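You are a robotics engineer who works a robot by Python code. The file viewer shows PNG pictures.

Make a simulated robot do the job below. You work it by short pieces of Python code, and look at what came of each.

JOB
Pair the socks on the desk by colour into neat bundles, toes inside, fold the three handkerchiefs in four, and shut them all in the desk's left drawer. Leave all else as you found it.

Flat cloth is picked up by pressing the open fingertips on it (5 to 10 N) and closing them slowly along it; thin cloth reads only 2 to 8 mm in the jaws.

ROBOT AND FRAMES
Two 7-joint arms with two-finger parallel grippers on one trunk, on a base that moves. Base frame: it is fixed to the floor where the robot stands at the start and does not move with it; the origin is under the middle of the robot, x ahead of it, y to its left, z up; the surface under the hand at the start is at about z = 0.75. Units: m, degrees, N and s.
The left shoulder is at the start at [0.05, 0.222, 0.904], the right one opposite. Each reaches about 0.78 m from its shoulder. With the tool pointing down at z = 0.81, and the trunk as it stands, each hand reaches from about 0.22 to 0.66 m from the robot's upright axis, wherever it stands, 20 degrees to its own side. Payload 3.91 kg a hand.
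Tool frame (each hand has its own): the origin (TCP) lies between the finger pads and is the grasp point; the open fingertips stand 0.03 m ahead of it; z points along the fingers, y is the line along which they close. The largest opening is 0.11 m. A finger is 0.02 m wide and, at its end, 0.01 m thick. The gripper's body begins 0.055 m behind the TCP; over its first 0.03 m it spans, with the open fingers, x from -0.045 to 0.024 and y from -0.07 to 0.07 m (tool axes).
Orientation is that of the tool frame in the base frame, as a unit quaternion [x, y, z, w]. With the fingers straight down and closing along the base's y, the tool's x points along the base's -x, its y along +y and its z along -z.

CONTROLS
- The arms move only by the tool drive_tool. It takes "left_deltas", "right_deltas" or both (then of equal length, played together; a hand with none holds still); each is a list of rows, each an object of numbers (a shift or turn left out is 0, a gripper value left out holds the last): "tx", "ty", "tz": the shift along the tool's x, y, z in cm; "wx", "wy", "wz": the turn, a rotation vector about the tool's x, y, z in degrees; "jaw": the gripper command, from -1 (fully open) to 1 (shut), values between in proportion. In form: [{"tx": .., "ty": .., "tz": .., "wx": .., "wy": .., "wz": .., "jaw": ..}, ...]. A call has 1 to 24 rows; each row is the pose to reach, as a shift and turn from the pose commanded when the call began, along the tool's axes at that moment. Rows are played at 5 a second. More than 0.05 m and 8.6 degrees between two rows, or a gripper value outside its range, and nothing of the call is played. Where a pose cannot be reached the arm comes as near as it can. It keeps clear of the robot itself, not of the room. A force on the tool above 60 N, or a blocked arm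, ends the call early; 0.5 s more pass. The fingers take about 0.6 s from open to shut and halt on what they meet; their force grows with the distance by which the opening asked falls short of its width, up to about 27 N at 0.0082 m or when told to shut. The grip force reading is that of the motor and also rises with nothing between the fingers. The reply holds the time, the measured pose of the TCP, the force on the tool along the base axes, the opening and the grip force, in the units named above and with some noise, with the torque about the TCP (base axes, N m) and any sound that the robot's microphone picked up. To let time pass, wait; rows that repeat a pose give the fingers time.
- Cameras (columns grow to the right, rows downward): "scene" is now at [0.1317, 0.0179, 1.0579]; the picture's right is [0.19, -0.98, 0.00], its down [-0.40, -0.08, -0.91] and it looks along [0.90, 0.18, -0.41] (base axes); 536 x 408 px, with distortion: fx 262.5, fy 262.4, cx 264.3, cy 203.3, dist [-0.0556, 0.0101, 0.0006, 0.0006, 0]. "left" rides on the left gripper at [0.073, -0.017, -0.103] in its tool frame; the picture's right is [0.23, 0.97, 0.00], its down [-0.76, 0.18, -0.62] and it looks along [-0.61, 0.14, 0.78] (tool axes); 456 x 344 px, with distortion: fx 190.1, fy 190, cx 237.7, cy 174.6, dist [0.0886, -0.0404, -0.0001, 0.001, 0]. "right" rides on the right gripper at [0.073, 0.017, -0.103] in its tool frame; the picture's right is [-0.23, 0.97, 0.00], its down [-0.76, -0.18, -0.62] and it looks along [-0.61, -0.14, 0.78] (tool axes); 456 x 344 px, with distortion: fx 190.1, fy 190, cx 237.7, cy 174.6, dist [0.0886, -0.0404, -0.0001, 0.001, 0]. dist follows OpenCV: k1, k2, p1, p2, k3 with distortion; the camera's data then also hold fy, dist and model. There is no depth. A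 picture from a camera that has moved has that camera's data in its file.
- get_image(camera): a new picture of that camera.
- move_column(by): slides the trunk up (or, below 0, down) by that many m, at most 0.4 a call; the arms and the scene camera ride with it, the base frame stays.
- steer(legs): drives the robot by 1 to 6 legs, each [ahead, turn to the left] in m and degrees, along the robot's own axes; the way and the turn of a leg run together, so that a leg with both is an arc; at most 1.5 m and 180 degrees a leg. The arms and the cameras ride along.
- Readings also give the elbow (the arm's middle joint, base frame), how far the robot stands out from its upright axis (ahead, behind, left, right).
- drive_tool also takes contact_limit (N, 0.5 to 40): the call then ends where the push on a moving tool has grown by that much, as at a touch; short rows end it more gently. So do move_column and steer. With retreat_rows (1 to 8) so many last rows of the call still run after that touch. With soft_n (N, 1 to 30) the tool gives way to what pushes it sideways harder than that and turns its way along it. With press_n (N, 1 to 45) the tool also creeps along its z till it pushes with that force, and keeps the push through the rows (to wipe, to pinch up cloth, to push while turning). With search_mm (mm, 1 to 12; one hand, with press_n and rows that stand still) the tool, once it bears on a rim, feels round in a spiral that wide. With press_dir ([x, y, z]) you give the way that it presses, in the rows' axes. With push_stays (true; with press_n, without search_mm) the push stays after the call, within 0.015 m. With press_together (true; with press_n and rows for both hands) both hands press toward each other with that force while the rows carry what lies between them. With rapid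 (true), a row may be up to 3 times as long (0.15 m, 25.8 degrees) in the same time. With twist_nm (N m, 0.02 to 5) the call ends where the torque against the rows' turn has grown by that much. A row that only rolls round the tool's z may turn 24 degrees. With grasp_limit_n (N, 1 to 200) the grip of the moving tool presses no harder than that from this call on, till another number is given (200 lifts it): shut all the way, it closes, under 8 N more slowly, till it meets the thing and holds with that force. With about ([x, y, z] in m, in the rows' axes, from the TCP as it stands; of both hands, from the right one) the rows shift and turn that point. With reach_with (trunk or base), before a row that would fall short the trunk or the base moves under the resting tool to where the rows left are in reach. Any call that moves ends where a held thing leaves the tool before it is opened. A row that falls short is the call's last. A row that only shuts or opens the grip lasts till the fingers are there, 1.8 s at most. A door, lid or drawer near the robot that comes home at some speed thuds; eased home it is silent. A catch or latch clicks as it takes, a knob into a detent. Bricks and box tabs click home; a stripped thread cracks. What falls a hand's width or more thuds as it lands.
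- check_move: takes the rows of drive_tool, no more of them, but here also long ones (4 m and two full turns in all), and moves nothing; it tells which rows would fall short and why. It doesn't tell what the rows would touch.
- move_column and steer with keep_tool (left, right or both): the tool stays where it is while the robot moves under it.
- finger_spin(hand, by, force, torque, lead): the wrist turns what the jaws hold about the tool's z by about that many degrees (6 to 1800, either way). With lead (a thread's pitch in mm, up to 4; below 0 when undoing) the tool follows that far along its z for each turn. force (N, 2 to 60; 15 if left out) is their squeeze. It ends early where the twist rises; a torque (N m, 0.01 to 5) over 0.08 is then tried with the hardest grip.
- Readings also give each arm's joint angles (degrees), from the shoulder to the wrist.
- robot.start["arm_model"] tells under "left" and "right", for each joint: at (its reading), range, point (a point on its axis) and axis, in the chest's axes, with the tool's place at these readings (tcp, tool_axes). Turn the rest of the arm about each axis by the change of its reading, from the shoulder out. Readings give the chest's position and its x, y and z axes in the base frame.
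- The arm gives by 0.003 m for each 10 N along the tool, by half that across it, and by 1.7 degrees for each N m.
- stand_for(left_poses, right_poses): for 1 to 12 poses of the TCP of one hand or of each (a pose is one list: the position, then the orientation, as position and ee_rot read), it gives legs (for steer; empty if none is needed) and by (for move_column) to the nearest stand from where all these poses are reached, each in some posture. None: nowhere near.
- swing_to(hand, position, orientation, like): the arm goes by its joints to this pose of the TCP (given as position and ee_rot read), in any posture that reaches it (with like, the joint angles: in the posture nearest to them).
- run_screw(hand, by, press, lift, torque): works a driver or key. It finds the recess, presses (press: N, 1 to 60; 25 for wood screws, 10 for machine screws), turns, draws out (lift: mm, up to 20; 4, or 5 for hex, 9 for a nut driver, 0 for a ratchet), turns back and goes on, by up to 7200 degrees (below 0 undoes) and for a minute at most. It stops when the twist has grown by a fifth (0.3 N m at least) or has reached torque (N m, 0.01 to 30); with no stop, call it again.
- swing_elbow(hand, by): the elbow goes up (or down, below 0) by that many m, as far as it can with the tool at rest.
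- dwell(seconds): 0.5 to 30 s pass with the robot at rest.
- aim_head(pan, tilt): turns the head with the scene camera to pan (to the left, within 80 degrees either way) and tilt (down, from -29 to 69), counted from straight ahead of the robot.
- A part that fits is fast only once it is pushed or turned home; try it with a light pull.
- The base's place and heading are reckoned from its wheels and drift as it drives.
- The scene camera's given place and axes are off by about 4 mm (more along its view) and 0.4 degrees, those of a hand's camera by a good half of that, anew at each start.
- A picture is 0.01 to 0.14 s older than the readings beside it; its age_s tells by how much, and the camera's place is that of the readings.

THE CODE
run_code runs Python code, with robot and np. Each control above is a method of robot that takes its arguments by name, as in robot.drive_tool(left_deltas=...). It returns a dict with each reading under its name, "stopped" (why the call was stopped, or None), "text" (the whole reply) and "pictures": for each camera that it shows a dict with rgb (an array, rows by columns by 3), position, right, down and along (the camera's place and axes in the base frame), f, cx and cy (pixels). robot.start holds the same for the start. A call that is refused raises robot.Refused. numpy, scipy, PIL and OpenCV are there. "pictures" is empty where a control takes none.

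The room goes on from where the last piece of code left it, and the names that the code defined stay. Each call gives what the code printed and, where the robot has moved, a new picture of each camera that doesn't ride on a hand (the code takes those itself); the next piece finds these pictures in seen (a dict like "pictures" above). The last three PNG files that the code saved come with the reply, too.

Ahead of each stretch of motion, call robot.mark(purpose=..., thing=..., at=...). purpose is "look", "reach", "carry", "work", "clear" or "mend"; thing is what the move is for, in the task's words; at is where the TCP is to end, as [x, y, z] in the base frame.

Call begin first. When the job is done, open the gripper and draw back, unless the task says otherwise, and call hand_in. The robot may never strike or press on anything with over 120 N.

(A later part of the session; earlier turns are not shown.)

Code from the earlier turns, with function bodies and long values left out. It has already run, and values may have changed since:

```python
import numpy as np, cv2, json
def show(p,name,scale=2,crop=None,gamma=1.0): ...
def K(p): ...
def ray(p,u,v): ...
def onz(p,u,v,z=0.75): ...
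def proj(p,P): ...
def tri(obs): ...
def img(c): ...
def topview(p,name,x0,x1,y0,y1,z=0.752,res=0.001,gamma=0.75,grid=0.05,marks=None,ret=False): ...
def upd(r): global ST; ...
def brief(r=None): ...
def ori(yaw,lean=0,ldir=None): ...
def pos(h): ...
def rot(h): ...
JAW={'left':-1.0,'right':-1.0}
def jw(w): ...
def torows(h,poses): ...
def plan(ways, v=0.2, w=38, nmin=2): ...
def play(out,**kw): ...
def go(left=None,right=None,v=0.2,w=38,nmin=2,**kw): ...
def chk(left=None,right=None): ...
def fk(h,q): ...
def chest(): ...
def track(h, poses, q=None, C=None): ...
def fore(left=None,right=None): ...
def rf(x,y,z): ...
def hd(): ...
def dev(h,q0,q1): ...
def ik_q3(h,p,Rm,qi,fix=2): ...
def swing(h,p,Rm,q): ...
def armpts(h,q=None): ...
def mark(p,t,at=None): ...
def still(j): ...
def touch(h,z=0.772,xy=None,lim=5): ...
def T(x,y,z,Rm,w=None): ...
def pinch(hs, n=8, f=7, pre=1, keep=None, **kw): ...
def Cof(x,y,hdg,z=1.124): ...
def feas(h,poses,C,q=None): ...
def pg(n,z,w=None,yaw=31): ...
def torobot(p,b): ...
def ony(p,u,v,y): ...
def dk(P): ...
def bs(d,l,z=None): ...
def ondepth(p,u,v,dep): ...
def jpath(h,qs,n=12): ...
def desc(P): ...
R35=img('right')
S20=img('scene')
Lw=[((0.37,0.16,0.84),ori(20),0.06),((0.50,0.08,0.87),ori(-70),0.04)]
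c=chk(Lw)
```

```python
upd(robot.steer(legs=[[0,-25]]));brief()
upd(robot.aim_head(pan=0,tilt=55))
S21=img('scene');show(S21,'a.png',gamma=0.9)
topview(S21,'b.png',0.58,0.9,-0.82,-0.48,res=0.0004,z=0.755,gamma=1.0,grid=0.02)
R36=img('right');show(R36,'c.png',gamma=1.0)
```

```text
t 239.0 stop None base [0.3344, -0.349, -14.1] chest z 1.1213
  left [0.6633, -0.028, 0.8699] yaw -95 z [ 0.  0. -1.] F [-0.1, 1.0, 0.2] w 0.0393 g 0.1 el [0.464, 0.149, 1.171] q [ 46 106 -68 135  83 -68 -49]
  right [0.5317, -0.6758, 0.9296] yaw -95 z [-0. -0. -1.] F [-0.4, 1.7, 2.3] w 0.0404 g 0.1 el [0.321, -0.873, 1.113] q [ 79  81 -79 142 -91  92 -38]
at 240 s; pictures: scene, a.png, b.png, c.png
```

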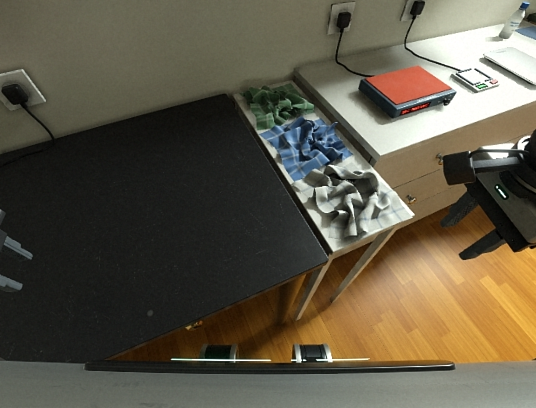

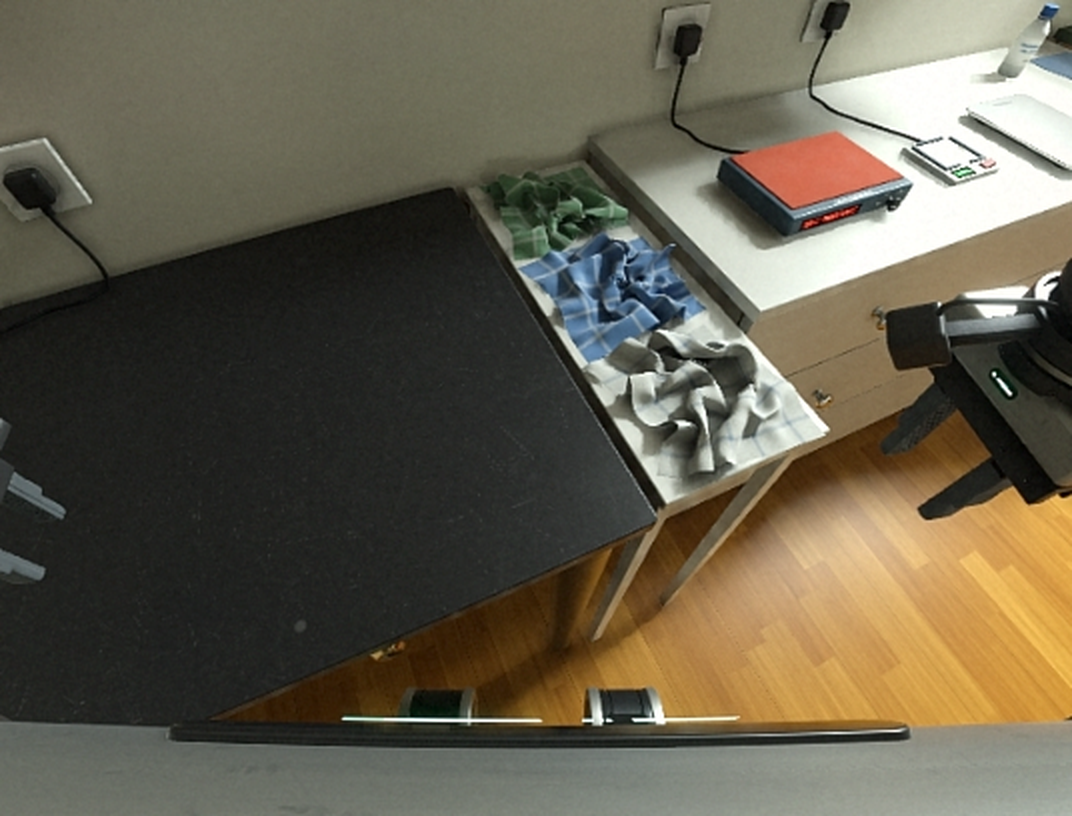

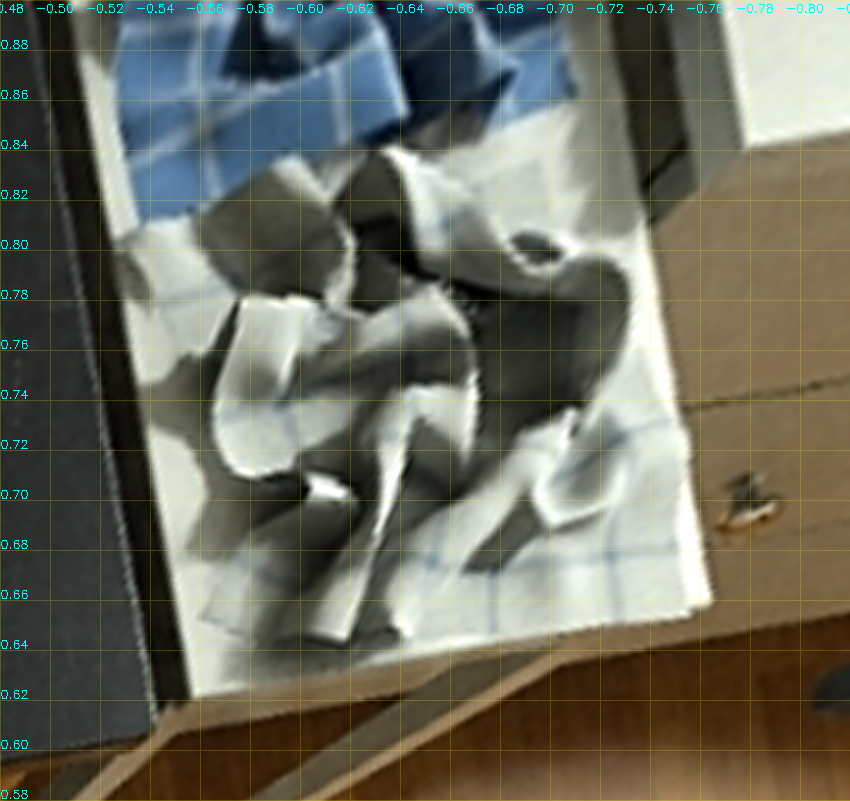

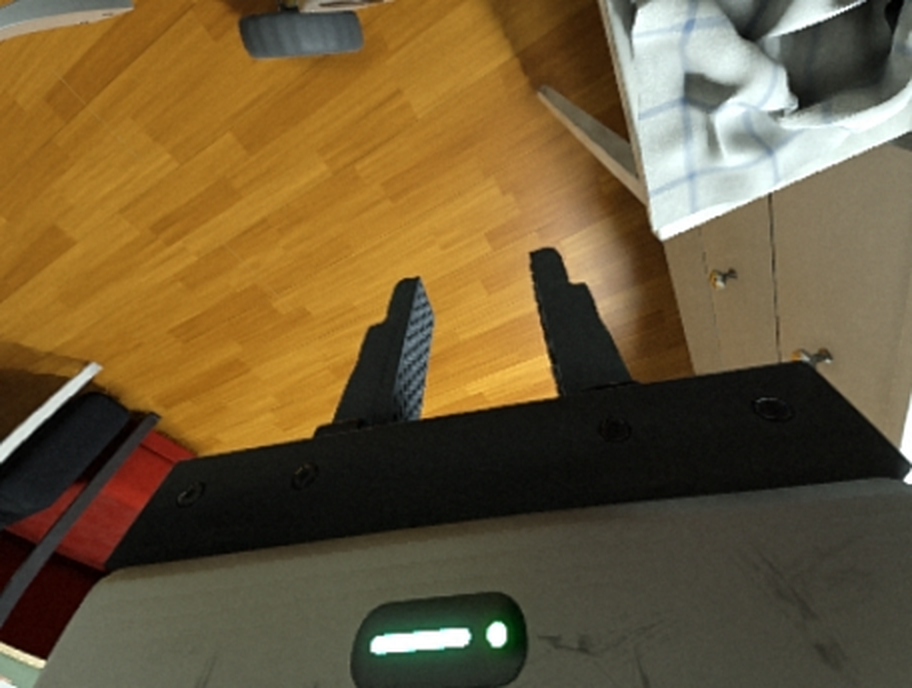

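```python
Lw=[((0.69,-0.35,0.89),ori(-88),0.04),((0.662,-0.572,0.845),ori(-85),0.04)]
Rw=[((0.63,-0.735,0.89),ori(-88),0.04),((0.676,-0.742,0.845),ori(-85),0.04)]
c=chk(Lw,Rw)
if 'short' not in c['text']:
    go(Lw,Rw);brief()
    L37=img('left');R37=img('right')
    topview(L37,'a.png',0.6,0.76,-0.68,-0.5,res=0.00025,z=0.753,gamma=1.2,grid=0.02)
    topview(R37,'b.png',0.6,0.76,-0.8,-0.62,res=0.00025,z=0.753,gamma=1.2,grid=0.02)
    show(L37,'c.png',gamma=1.1)
```

```text
check: every row is in reach
t 243.5 stop None base [0.3344, -0.349, -14.1] chest z 1.1209
  left [0.6619, -0.5723, 0.8451] yaw -85 z [ 0.  0. -1.] F [-0.2, 0.4, 1.6] w 0.0393 g 0.0 el [0.679, -0.285, 1.023] q [ 70 -11 -84  74  68 -94  12]
  right [0.6762, -0.7421, 0.8448] yaw -85 z [ 0.  0. -1.] F [-1.2, 0.2, 1.9] w 0.0404 g 0.0 el [0.414, -0.857, 1.074] q [  72   62  -83  103 -100   83  -68]
   ["left joints allow a turn about the tool's z of: [180.0, -170.0]", "right joints allow a turn about the tool's z of: [240.0, -100.0]"]
at 243 s; pictures: scene, a.png, b.png, c.png
```

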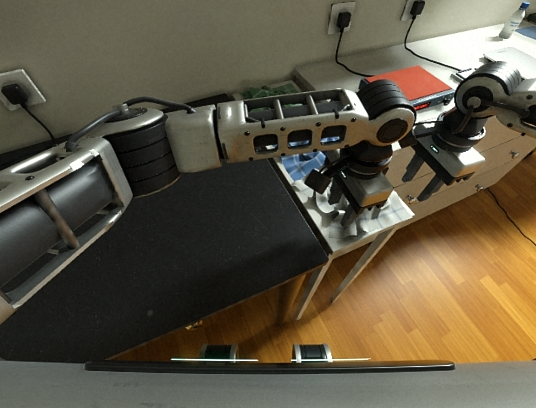

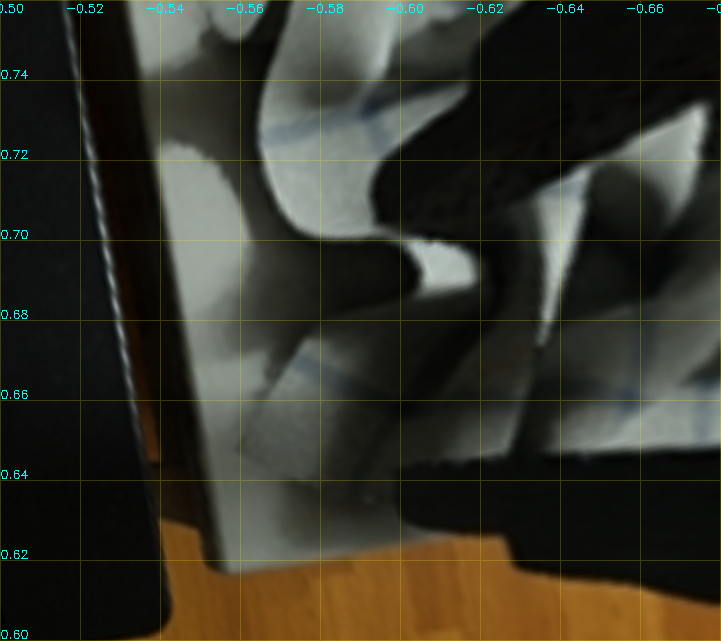

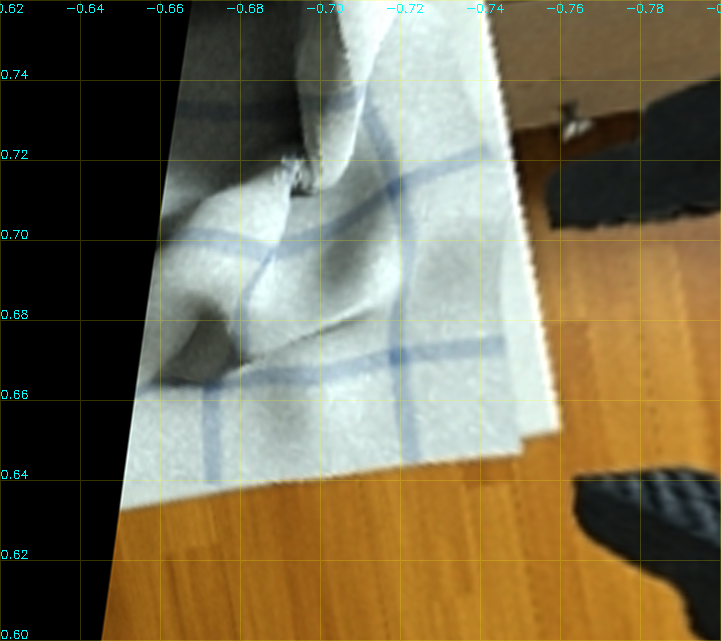

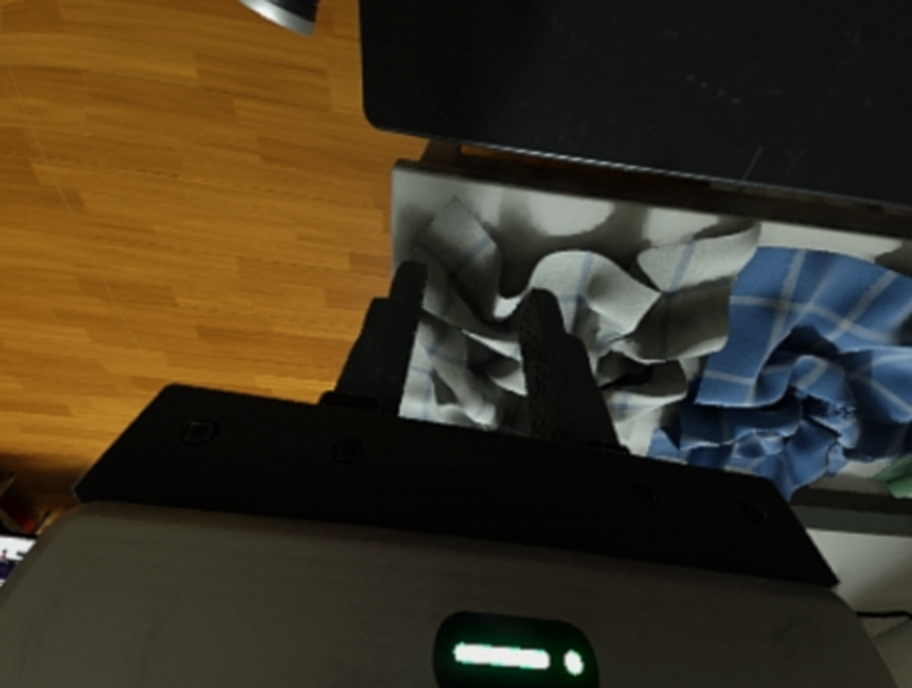

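```python
go([T(0.658,-0.582,0.79,ori(-112),0.031),T(0.658,-0.582,0.757,ori(-112),0.031)],[T(0.671,-0.735,0.79,ori(-85),0.032),T(0.671,-0.735,0.757,ori(-85),0.032)],v=0.06);brief()
mark('work','white handkerchief',(0.658,-0.582,0.781))
pinch(['left','right'],n=8,pre=4,keep={'left':(-1,0),'right':(1,0)});brief()
L38=img('left');R38=img('right');show(L38,'a.png',gamma=0.9);show(R38,'b.png',gamma=1.0)
```

```text
t 245.7 stop None base [0.3344, -0.349, -14.1] chest z 1.1208
  left [0.6583, -0.5817, 0.7872] yaw -112 z [-0.  0. -1.] F [-0.3, -0.6, 1.8] w 0.0293 g 0.0 el [0.666, -0.295, 1.009] q [ 67 -14 -91  66  68 -85 -16]
  right [0.671, -0.7347, 0.787] yaw -85 z [ 0. -0. -1.] F [0.4, 0.2, 1.8] w 0.0318 g 0.0 el [0.42, -0.852, 1.057] q [  67   60  -88  101 -105   75  -66]
   ["left joints allow a turn about the tool's z of: [150.0, -200.0]", "right joints allow a turn about the tool's z of: [240.0, -100.0]"]
t 248.7 stop None base [0.3344, -0.349, -14.1] chest z 1.1209
  left [0.647, -0.5778, 0.7814] yaw -112 z [ 0.   -0.01 -1.  ] F [1.8, -1.7, 6.6] w 0.0004 g 0.2 el [0.666, -0.291, 1.003] q [ 66 -13 -92  69  66 -85 -14]
  right [0.6841, -0.7334, 0.7804] yaw -85 z [-0. -0. -1.] F [-1.5, -0.2, 5.6] w 0.0012 g 1.5 el [0.432, -0.846, 1.051] q [  67   57  -88   97 -105   75  -67]
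   ["left joints allow a turn about the tool's z of: [160.0, -200.0]", "right joints allow a turn about the tool's z of: [240.0, -100.0]"]
at 249 s; pictures: scene, a.png, b.png
```

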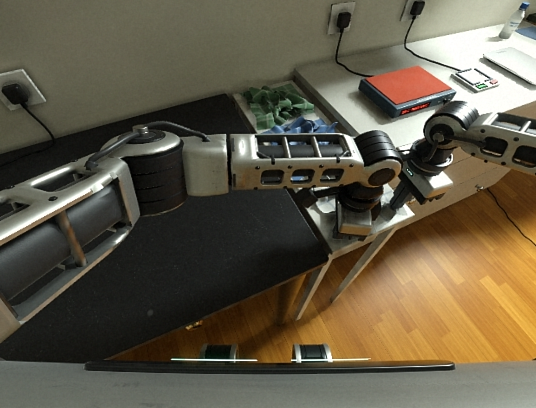

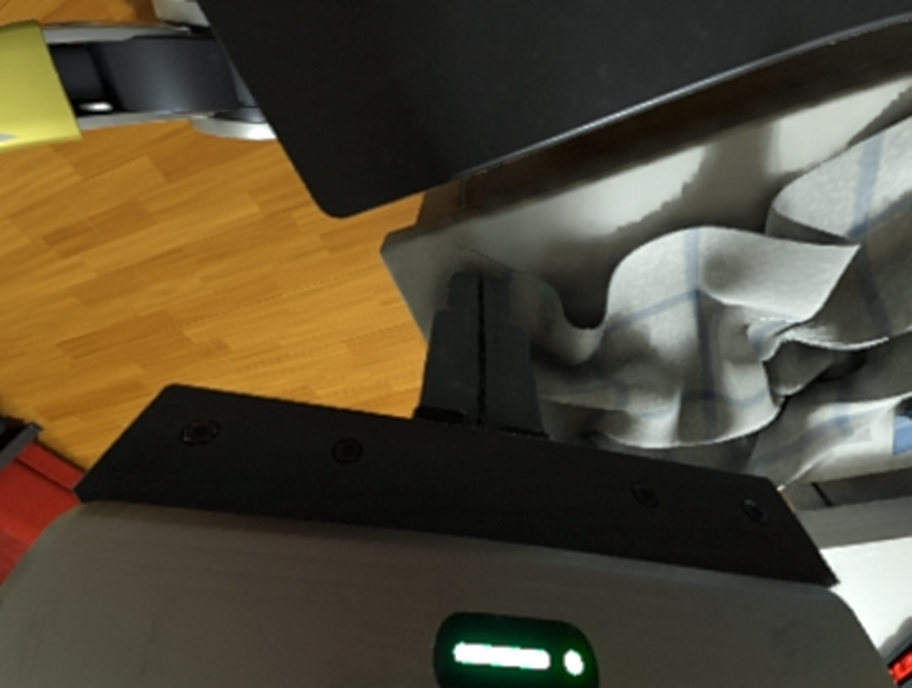

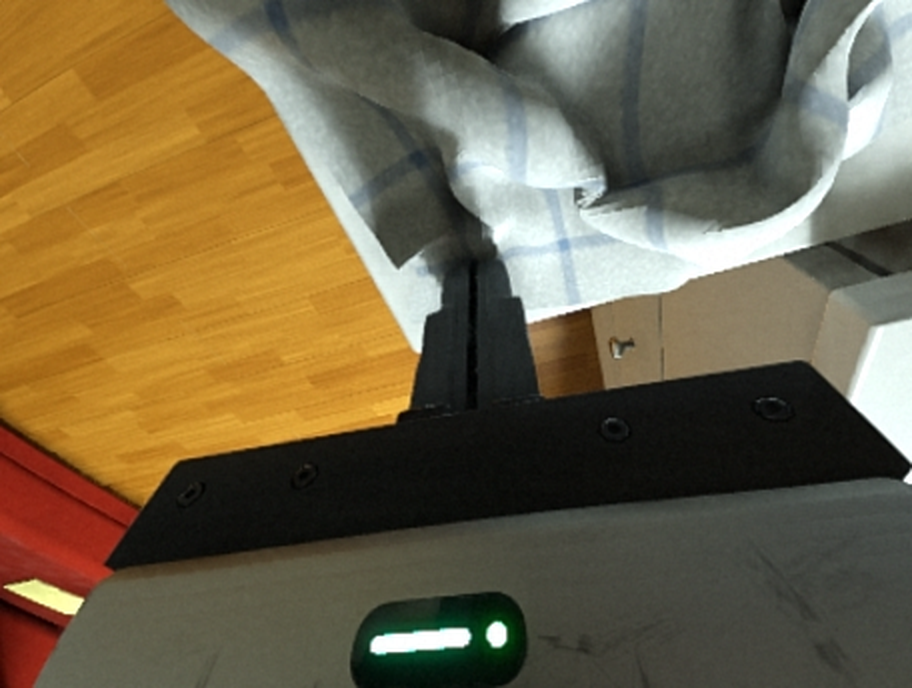

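```python
upd(robot.dwell(seconds=0.5));brief()
L38=img('left');R38=img('right')
show(L38,'a.png',scale=7,crop=(180,90,320,200),gamma=0.5);show(R38,'b.png',scale=7,crop=(170,80,310,190),gamma=0.7)
```

```text
t 249.2 stop None base [0.3344, -0.349, -14.1] chest z 1.1209
  left [0.647, -0.5778, 0.7814] yaw -112 z [ 0.   -0.01 -1.  ] F [1.7, -1.7, 6.5] w 0.0004 g 0.5 el [0.666, -0.29, 1.003] q [ 66 -13 -92  69  66 -85 -14]
  right [0.6841, -0.7334, 0.7804] yaw -85 z [-0. -0. -1.] F [-1.5, -0.4, 5.6] w 0.0012 g 1.0 el [0.432, -0.846, 1.051] q [  67   57  -88   97 -105   75  -67]
at 249 s; pictures: scene, a.png, b.png
```

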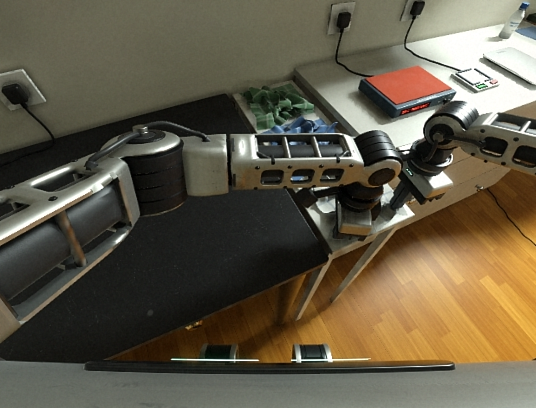

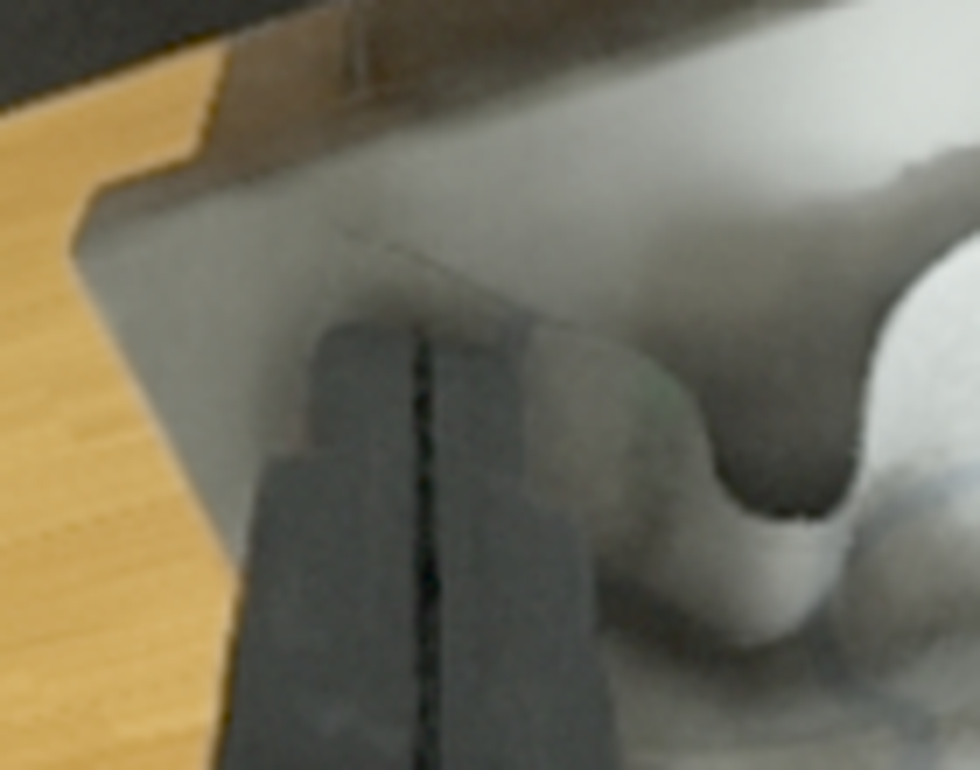

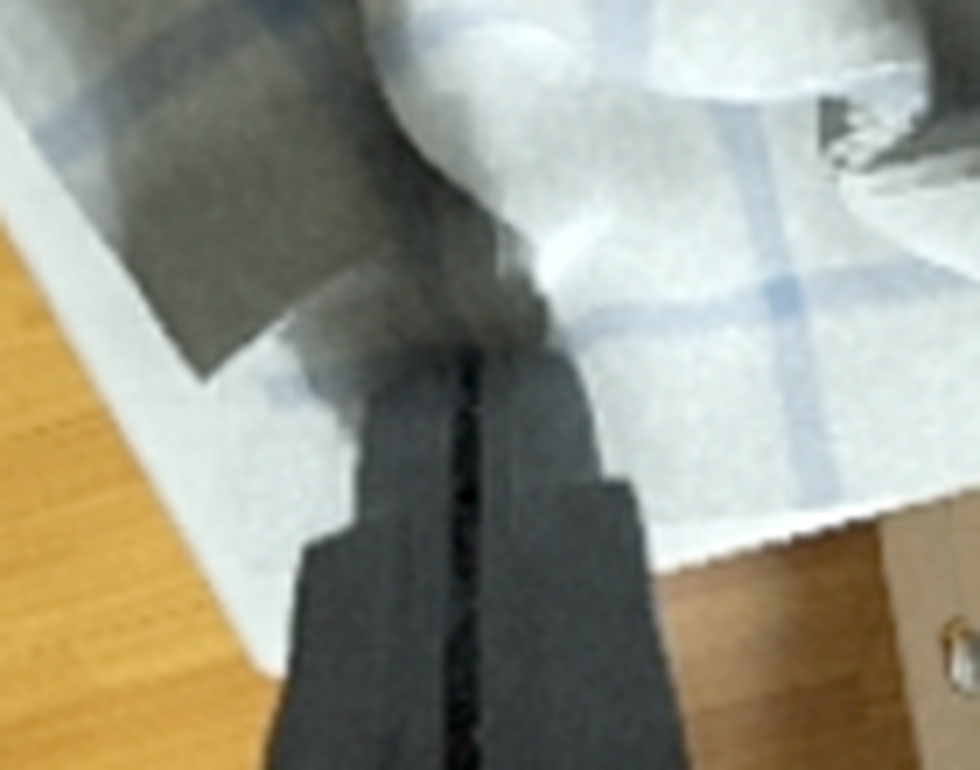

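```python
topview(L38,'a.png',0.6,0.76,-0.68,-0.5,res=0.00025,z=0.752,gamma=0.5,grid=0.02)
topview(R38,'b.png',0.6,0.76,-0.8,-0.62,res=0.00025,z=0.752,gamma=1.0,grid=0.02)
S22=img('scene');show(S22,'c.png',scale=8,crop=(300,160,430,260),gamma=0.7)
```

```text
at 249 s; pictures: a.png, b.png, c.png
```

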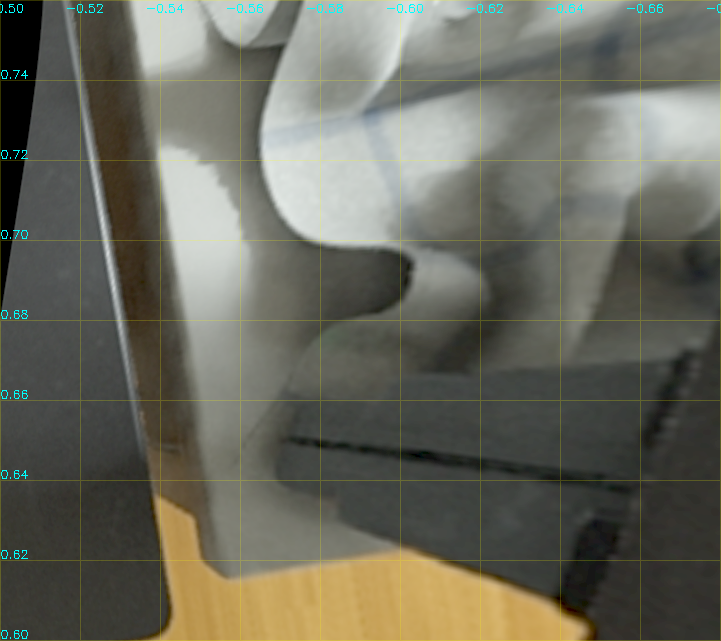

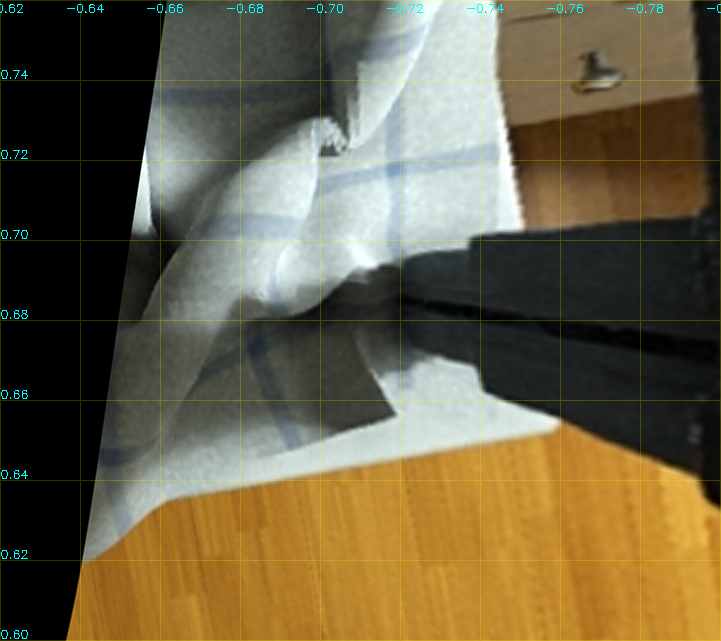

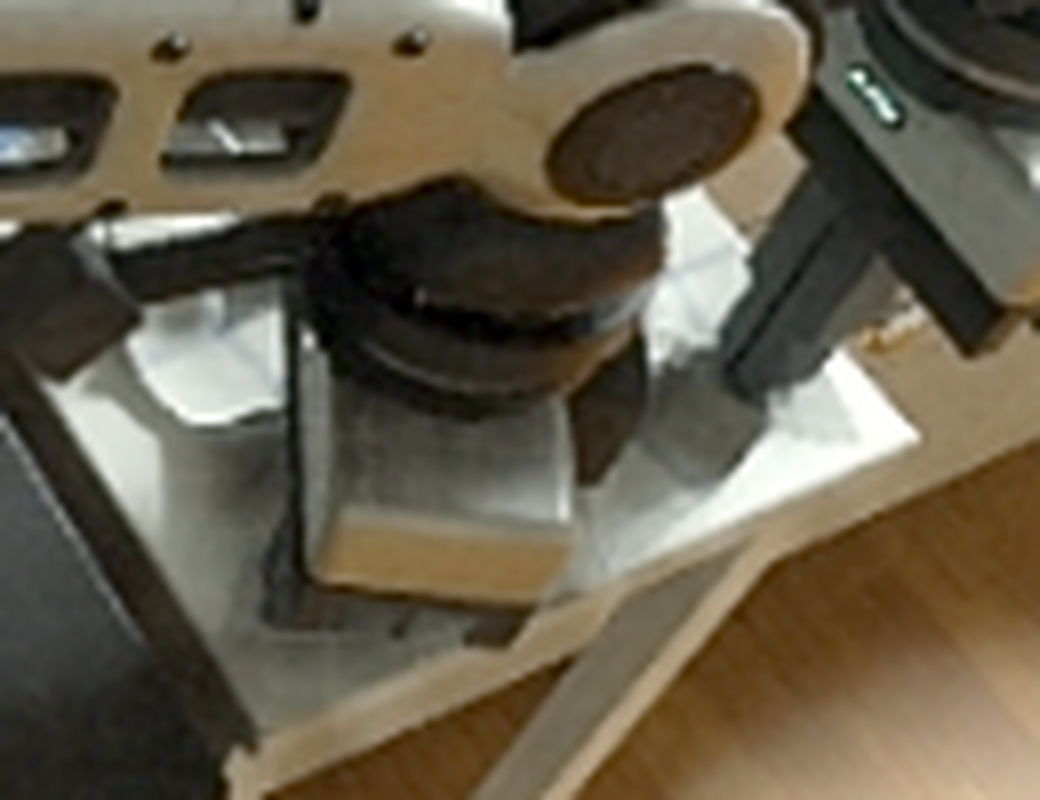

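```python
def pinch2(hs,step=0.005,f=10,pre=3,keep=None,wl=0.011,**kw):
    if isinstance(hs,str): hs=[hs]
    n=max(int(round((max((1-JAW[h])/2*0.11 for h in hs)-wl)/step)),1);D={}
    for h in hs:
        w0=(1-JAW[h])/2*0.11;rows=[still(JAW[h])]*pre
        s=0 if not keep or h not in keep else np.sign(rot(h).as_matrix()[:2,1]@np.array(keep[h][:2]))
        yv=rot(h).as_matrix()[:,1].copy();yv[2]=0;yv/=np.linalg.norm(yv);t=rot(h).inv().apply(yv)*s*100/2
        for w in list(np.linspace(w0,wl,n+1)[1:])+[0,0,0]:
            k=w0-max(w,0.003);rows.append(dict(tx=float(t[0]*k),ty=float(t[1]*k),tz=float(t[2]*k),wx=0,wy=0,wz=0,jaw=1.0 if w==0 else jw(w)))
        D[h+'_deltas']=rows
    r=upd(robot.drive_tool(**D,press_n=f,**kw))
    for h in hs: JAW[h]=1.0
    return r
A_=np.array([0.644,-0.558]);en=np.array([-0.39,-0.92]);el_=np.array([0.85,-0.53]);cA=A_+0.014*en+0.029*el_
mark('mend','white handkerchief',(*cA,0.781))
go([T(0.648,-0.578,0.760,ori(-114),0.0),T(*cA,0.762,ori(-120),0.036),T(*cA,0.755,ori(-120),0.036)],v=0.04);brief()
pinch2('left');brief()
L38=img('left');show(L38,'a.png',scale=7,crop=(180,90,320,200),gamma=0.5)
```

```text
t 250.8 stop None base [0.3344, -0.349, -14.1] chest z 1.1209
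  left [0.6623, -0.5856, 0.7824] yaw -120 z [-0.01  0.01 -1.  ] F [-0.1, 0.9, 1.8] w 0.0364 g 0.1 el [0.663, -0.301, 1.009] q [ 67 -15 -91  63  68 -84 -27]
  right [0.6844, -0.7333, 0.7804] yaw -85 z [ 0. -0. -1.] F [-1.2, -0.4, 5.4] w 0.0012 g 1.1 el [0.432, -0.846, 1.051] q [  67   57  -88   97 -105   75  -67]
   ["left joints allow a turn about the tool's z of: [140.0, -210.0]"]
t 258.1 stop None base [0.3344, -0.349, -14.1] chest z 1.1209
  left [0.663, -0.5861, 0.7814] yaw -120 z [-0.  0. -1.] F [1.1, -1.5, 9.5] w 0.0032 g 3.8 el [0.662, -0.301, 1.008] q [ 66 -15 -91  63  68 -84 -27]
  right [0.6843, -0.7332, 0.7804] yaw -85 z [ 0.   -0.01 -1.  ] F [-0.8, -0.5, 4.9] w 0.0011 g 1.2 el [0.432, -0.846, 1.051] q [  67   57  -88   97 -105   75  -67]
   ["left joints allow a turn about the tool's z of: [140.0, -210.0]"]
at 258 s; pictures: scene, a.png
```

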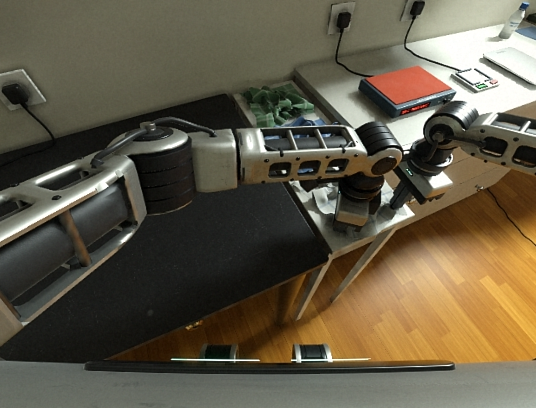

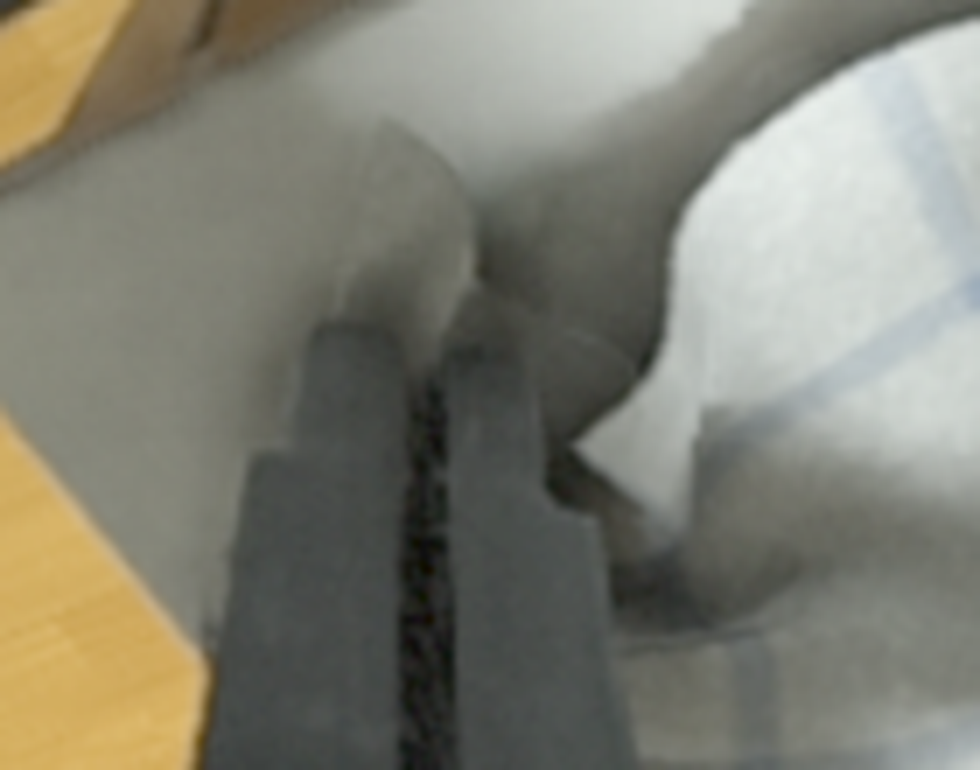

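```python
mark('carry','white handkerchief',(0.72,-0.30,1.12))
go([T(0.66,-0.57,0.80,ori(-105))],[T(0.682,-0.74,0.80,ori(-85))],v=0.06);brief()
L38=img('left');R38=img('right');show(L38,'a.png',gamma=0.7);show(R38,'b.png',gamma=1.0)
```

```text
t 259.6 stop None base [0.3344, -0.349, -14.1] chest z 1.1208
  left [0.6604, -0.5699, 0.8258] yaw -105 z [-0.  0. -1.] F [-0.6, -0.7, -0.9] w 0.0019 g 27.1 el [0.678, -0.283, 1.019] q [ 69 -11 -87  73  68 -91  -8]
  right [0.6817, -0.7405, 0.8271] yaw -85 z [ 0.  0. -1.] F [-0.2, 1.2, -0.7] w 0.0008 g 0.0 el [0.421, -0.854, 1.069] q [  71   60  -85  101 -101   80  -68]
   ["left joints allow a turn about the tool's z of: [160.0, -190.0]", "right joints allow a turn about the tool's z of: [240.0, -100.0]"]
at 260 s; pictures: scene, a.png, b.png
```

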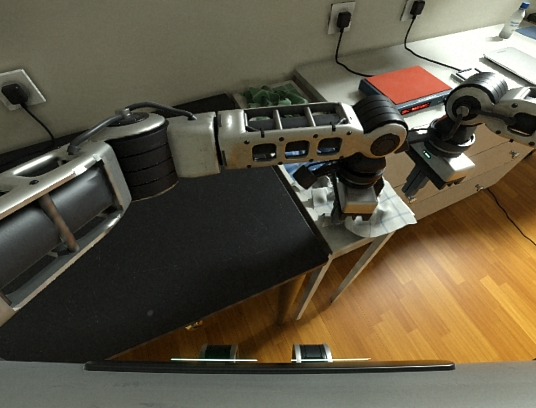

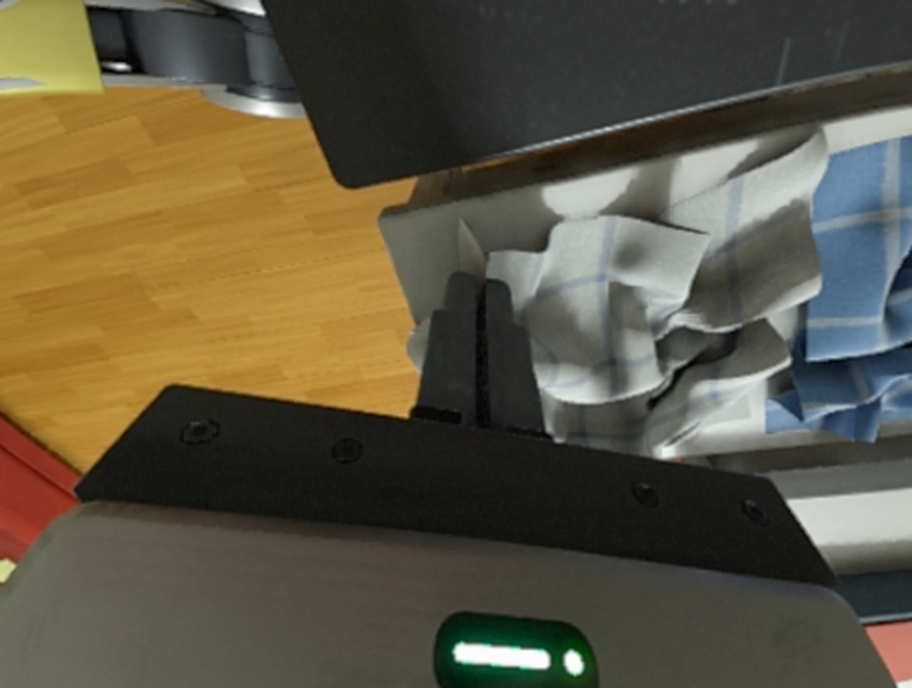

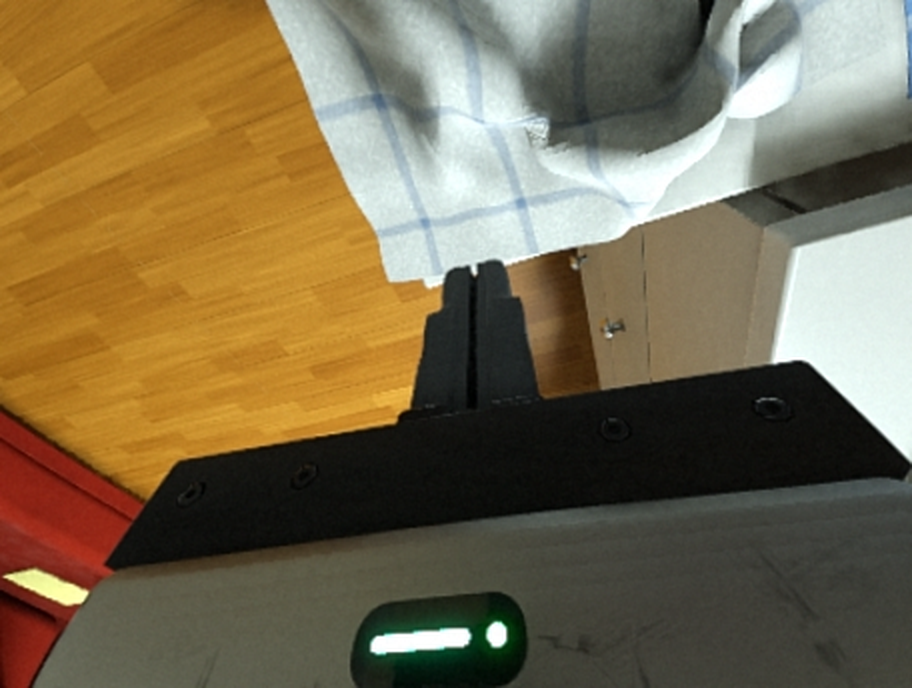

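```python
topview(R38,'a.png',0.58,0.76,-0.8,-0.62,res=0.00025,z=0.752,gamma=1.2,grid=0.02,marks=[(0.653,-0.76),(0.633,-0.65)])
S22=img('scene');show(S22,'b.png',scale=8,crop=(300,160,430,260),gamma=1.0)
```

```text
at 260 s; pictures: a.png, b.png
```

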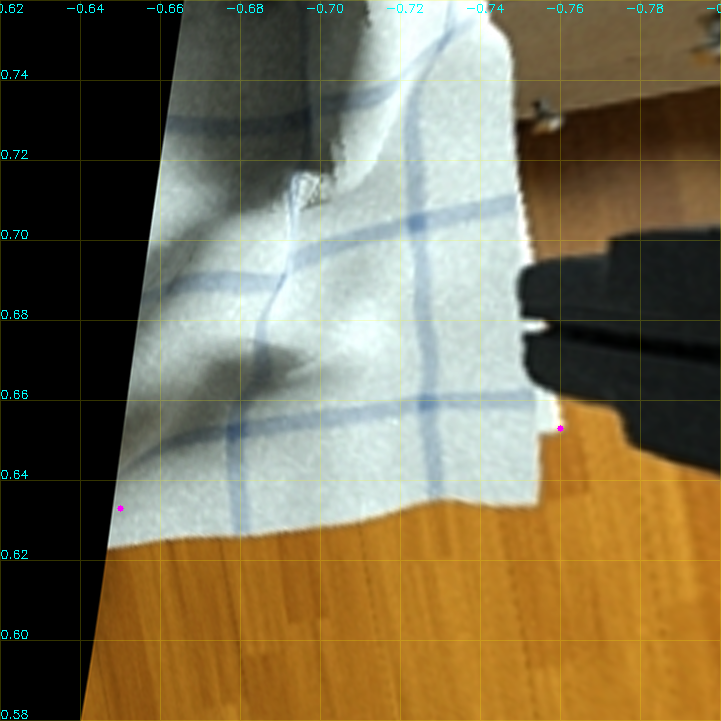

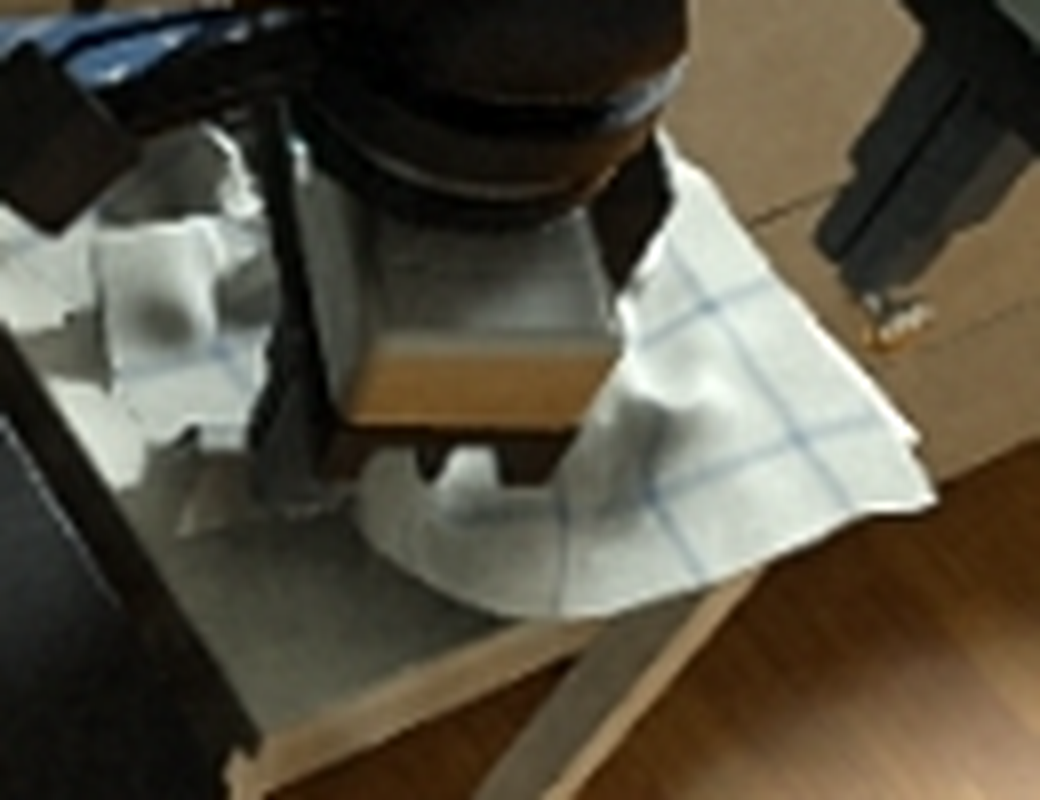

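```python
mark('mend','white handkerchief',(0.677,-0.738,0.781))
go(None,[T(0.677,-0.738,0.775,ori(-85),0.038),T(0.677,-0.738,0.754,ori(-85),0.038)],v=0.05);brief()
pinch2('right');brief()
R38=img('right');show(R38,'a.png',scale=7,crop=(170,80,310,190),gamma=0.7)
mark('carry','white handkerchief',(0.72,-0.30,1.12))
go(None,[T(0.68,-0.74,0.80,ori(-85))],v=0.06);brief()
R38=img('right');show(R38,'b.png',gamma=1.0)
```

```text
t 261.2 stop None base [0.3344, -0.349, -14.1] chest z 1.1209
  left [0.6601, -0.57, 0.825] yaw -105 z [-0.  0. -1.] F [-0.2, -0.3, -0.8] w 0.0019 g 26.9 el [0.678, -0.283, 1.018] q [ 69 -11 -87  73  68 -91  -8]
  right [0.6771, -0.7378, 0.7838] yaw -85 z [-0.  0. -1.] F [-2.4, 1.0, 1.6] w 0.0367 g 0.0 el [0.423, -0.85, 1.053] q [  66   59  -87   98 -105   75  -67]
   ["right joints allow a turn about the tool's z of: [240.0, -100.0]"]
t 268.5 stop None base [0.3344, -0.349, -14.1] chest z 1.1208
  left [0.6596, -0.5693, 0.8257] yaw -105 z [-0.  0. -1.] F [0.1, -0.5, -0.9] w 0.0019 g 27.0 el [0.678, -0.282, 1.018] q [ 69 -11 -87  73  68 -91  -7]
  right [0.6778, -0.7377, 0.7803] yaw -85 z [ 0. -0. -1.] F [-1.1, 1.3, 9.0] w 0.0027 g 5.3 el [0.423, -0.849, 1.051] q [  66   58  -87   98 -106   74  -67]
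   ["right joints allow a turn about the tool's z of: [240.0, -100.0]"]
t 270.0 stop None base [0.3344, -0.349, -14.1] chest z 1.1208
  left [0.6598, -0.5695, 0.8256] yaw -105 z [-0.  0. -1.] F [-0.2, -0.5, -0.8] w 0.0019 g 26.9 el [0.678, -0.282, 1.018] q [ 69 -11 -87  73  68 -91  -7]
  right [0.6789, -0.7404, 0.8256] yaw -85 z [-0.01  0.   -1.  ] F [0.0, 0.8, 1.0] w 0.0022 g 4.3 el [0.42, -0.854, 1.067] q [  70   60  -84  101 -102   81  -68]
   ["right joints allow a turn about the tool's z of: [240.0, -100.0]"]
at 270 s; pictures: scene, a.png, b.png
```

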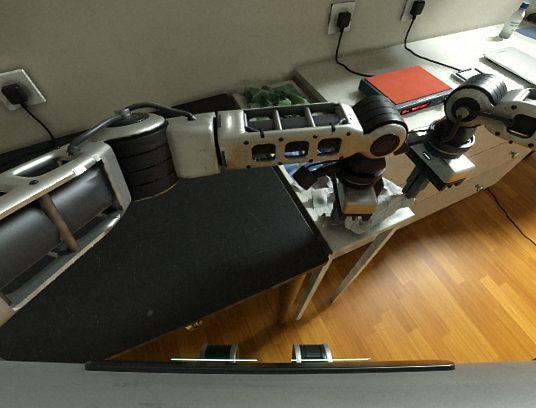

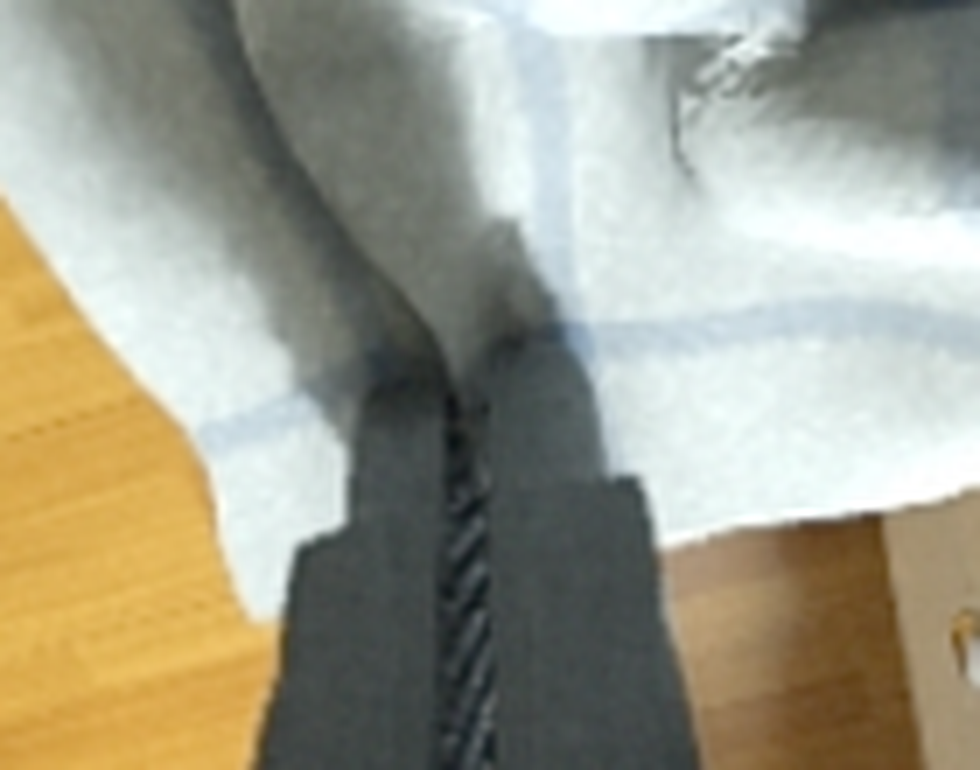

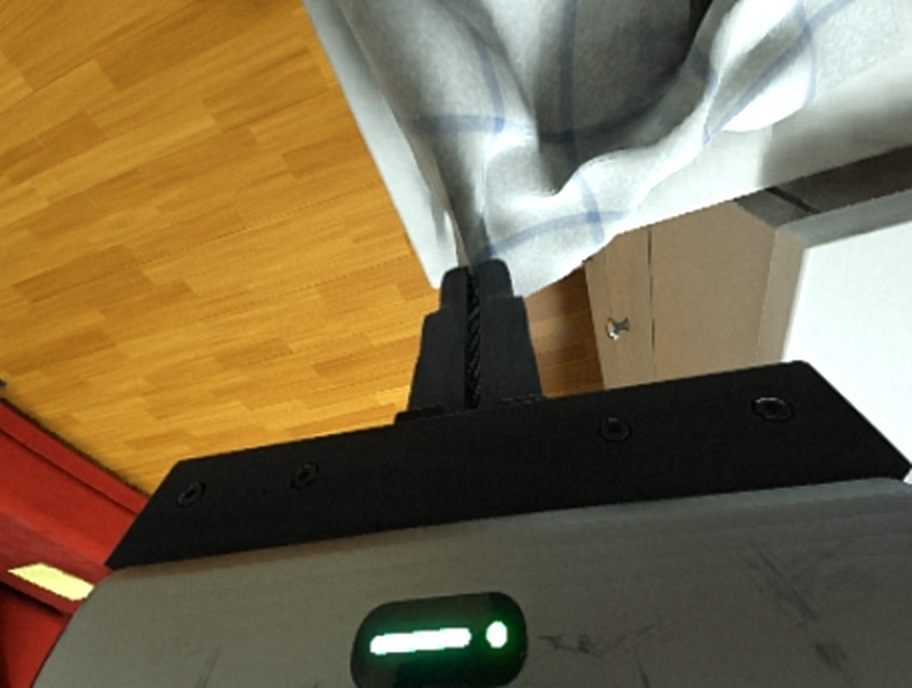

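```python
def pair(c,ang,sep,z,w=None,lean=0,ldir=None):
    # ang: heading of the cloth's normal (away from the robot); left hand on the left
    a=np.radians(ang);e=np.array([-np.sin(a),np.cos(a)]);c=np.array(c[:2]);Rm=ori(ang-90,lean,ang if ldir is None else ldir)
    return T(*(c+e*sep/2),z,Rm,w),T(*(c-e*sep/2),z,Rm,w)
def go2(W,check=True,**kw):
    Lw=[w[0] for w in W];Rw=[w[1] for w in W]
    if check:
        c=chk(Lw,Rw)
        if 'short' in c['text']: raise RuntimeError('short')
    return go(Lw,Rw,**kw)
go2([pair((0.69,-0.645),2,0.195,0.92),pair((0.715,-0.62),-4,0.205,1.05),pair((0.73,-0.45),-12,0.205,1.055)],v=0.13);brief()
S23=img('scene');show(S23,'a.png',gamma=0.9)
L39=img('left');show(L39,'b.png',gamma=0.8)
```

```text
check: every row is in reach
t 274.4 stop None base [0.3344, -0.349, -14.1] chest z 1.1213
  left [0.7523, -0.3496, 1.0843] yaw -102 z [-0.01  0.   -1.  ] F [-0.8, 0.1, 0.3] w 0.0019 g 26.9 el [0.711, -0.072, 1.208] q [ 109   31  -84   99  109 -102  -17]
  right [0.7085, -0.5508, 1.0854] yaw -102 z [ 0. -0. -1.] F [1.1, 0.5, 0.7] w 0.0022 g 4.2 el [0.531, -0.771, 1.218] q [111  32 -88  99 -70 100 -23]
   ["left joints allow a turn about the tool's z of: [150.0, -220.0]", "right joints allow a turn about the tool's z of: [220.0, -150.0]"]
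at 275 s; pictures: scene, a.png, b.png
```

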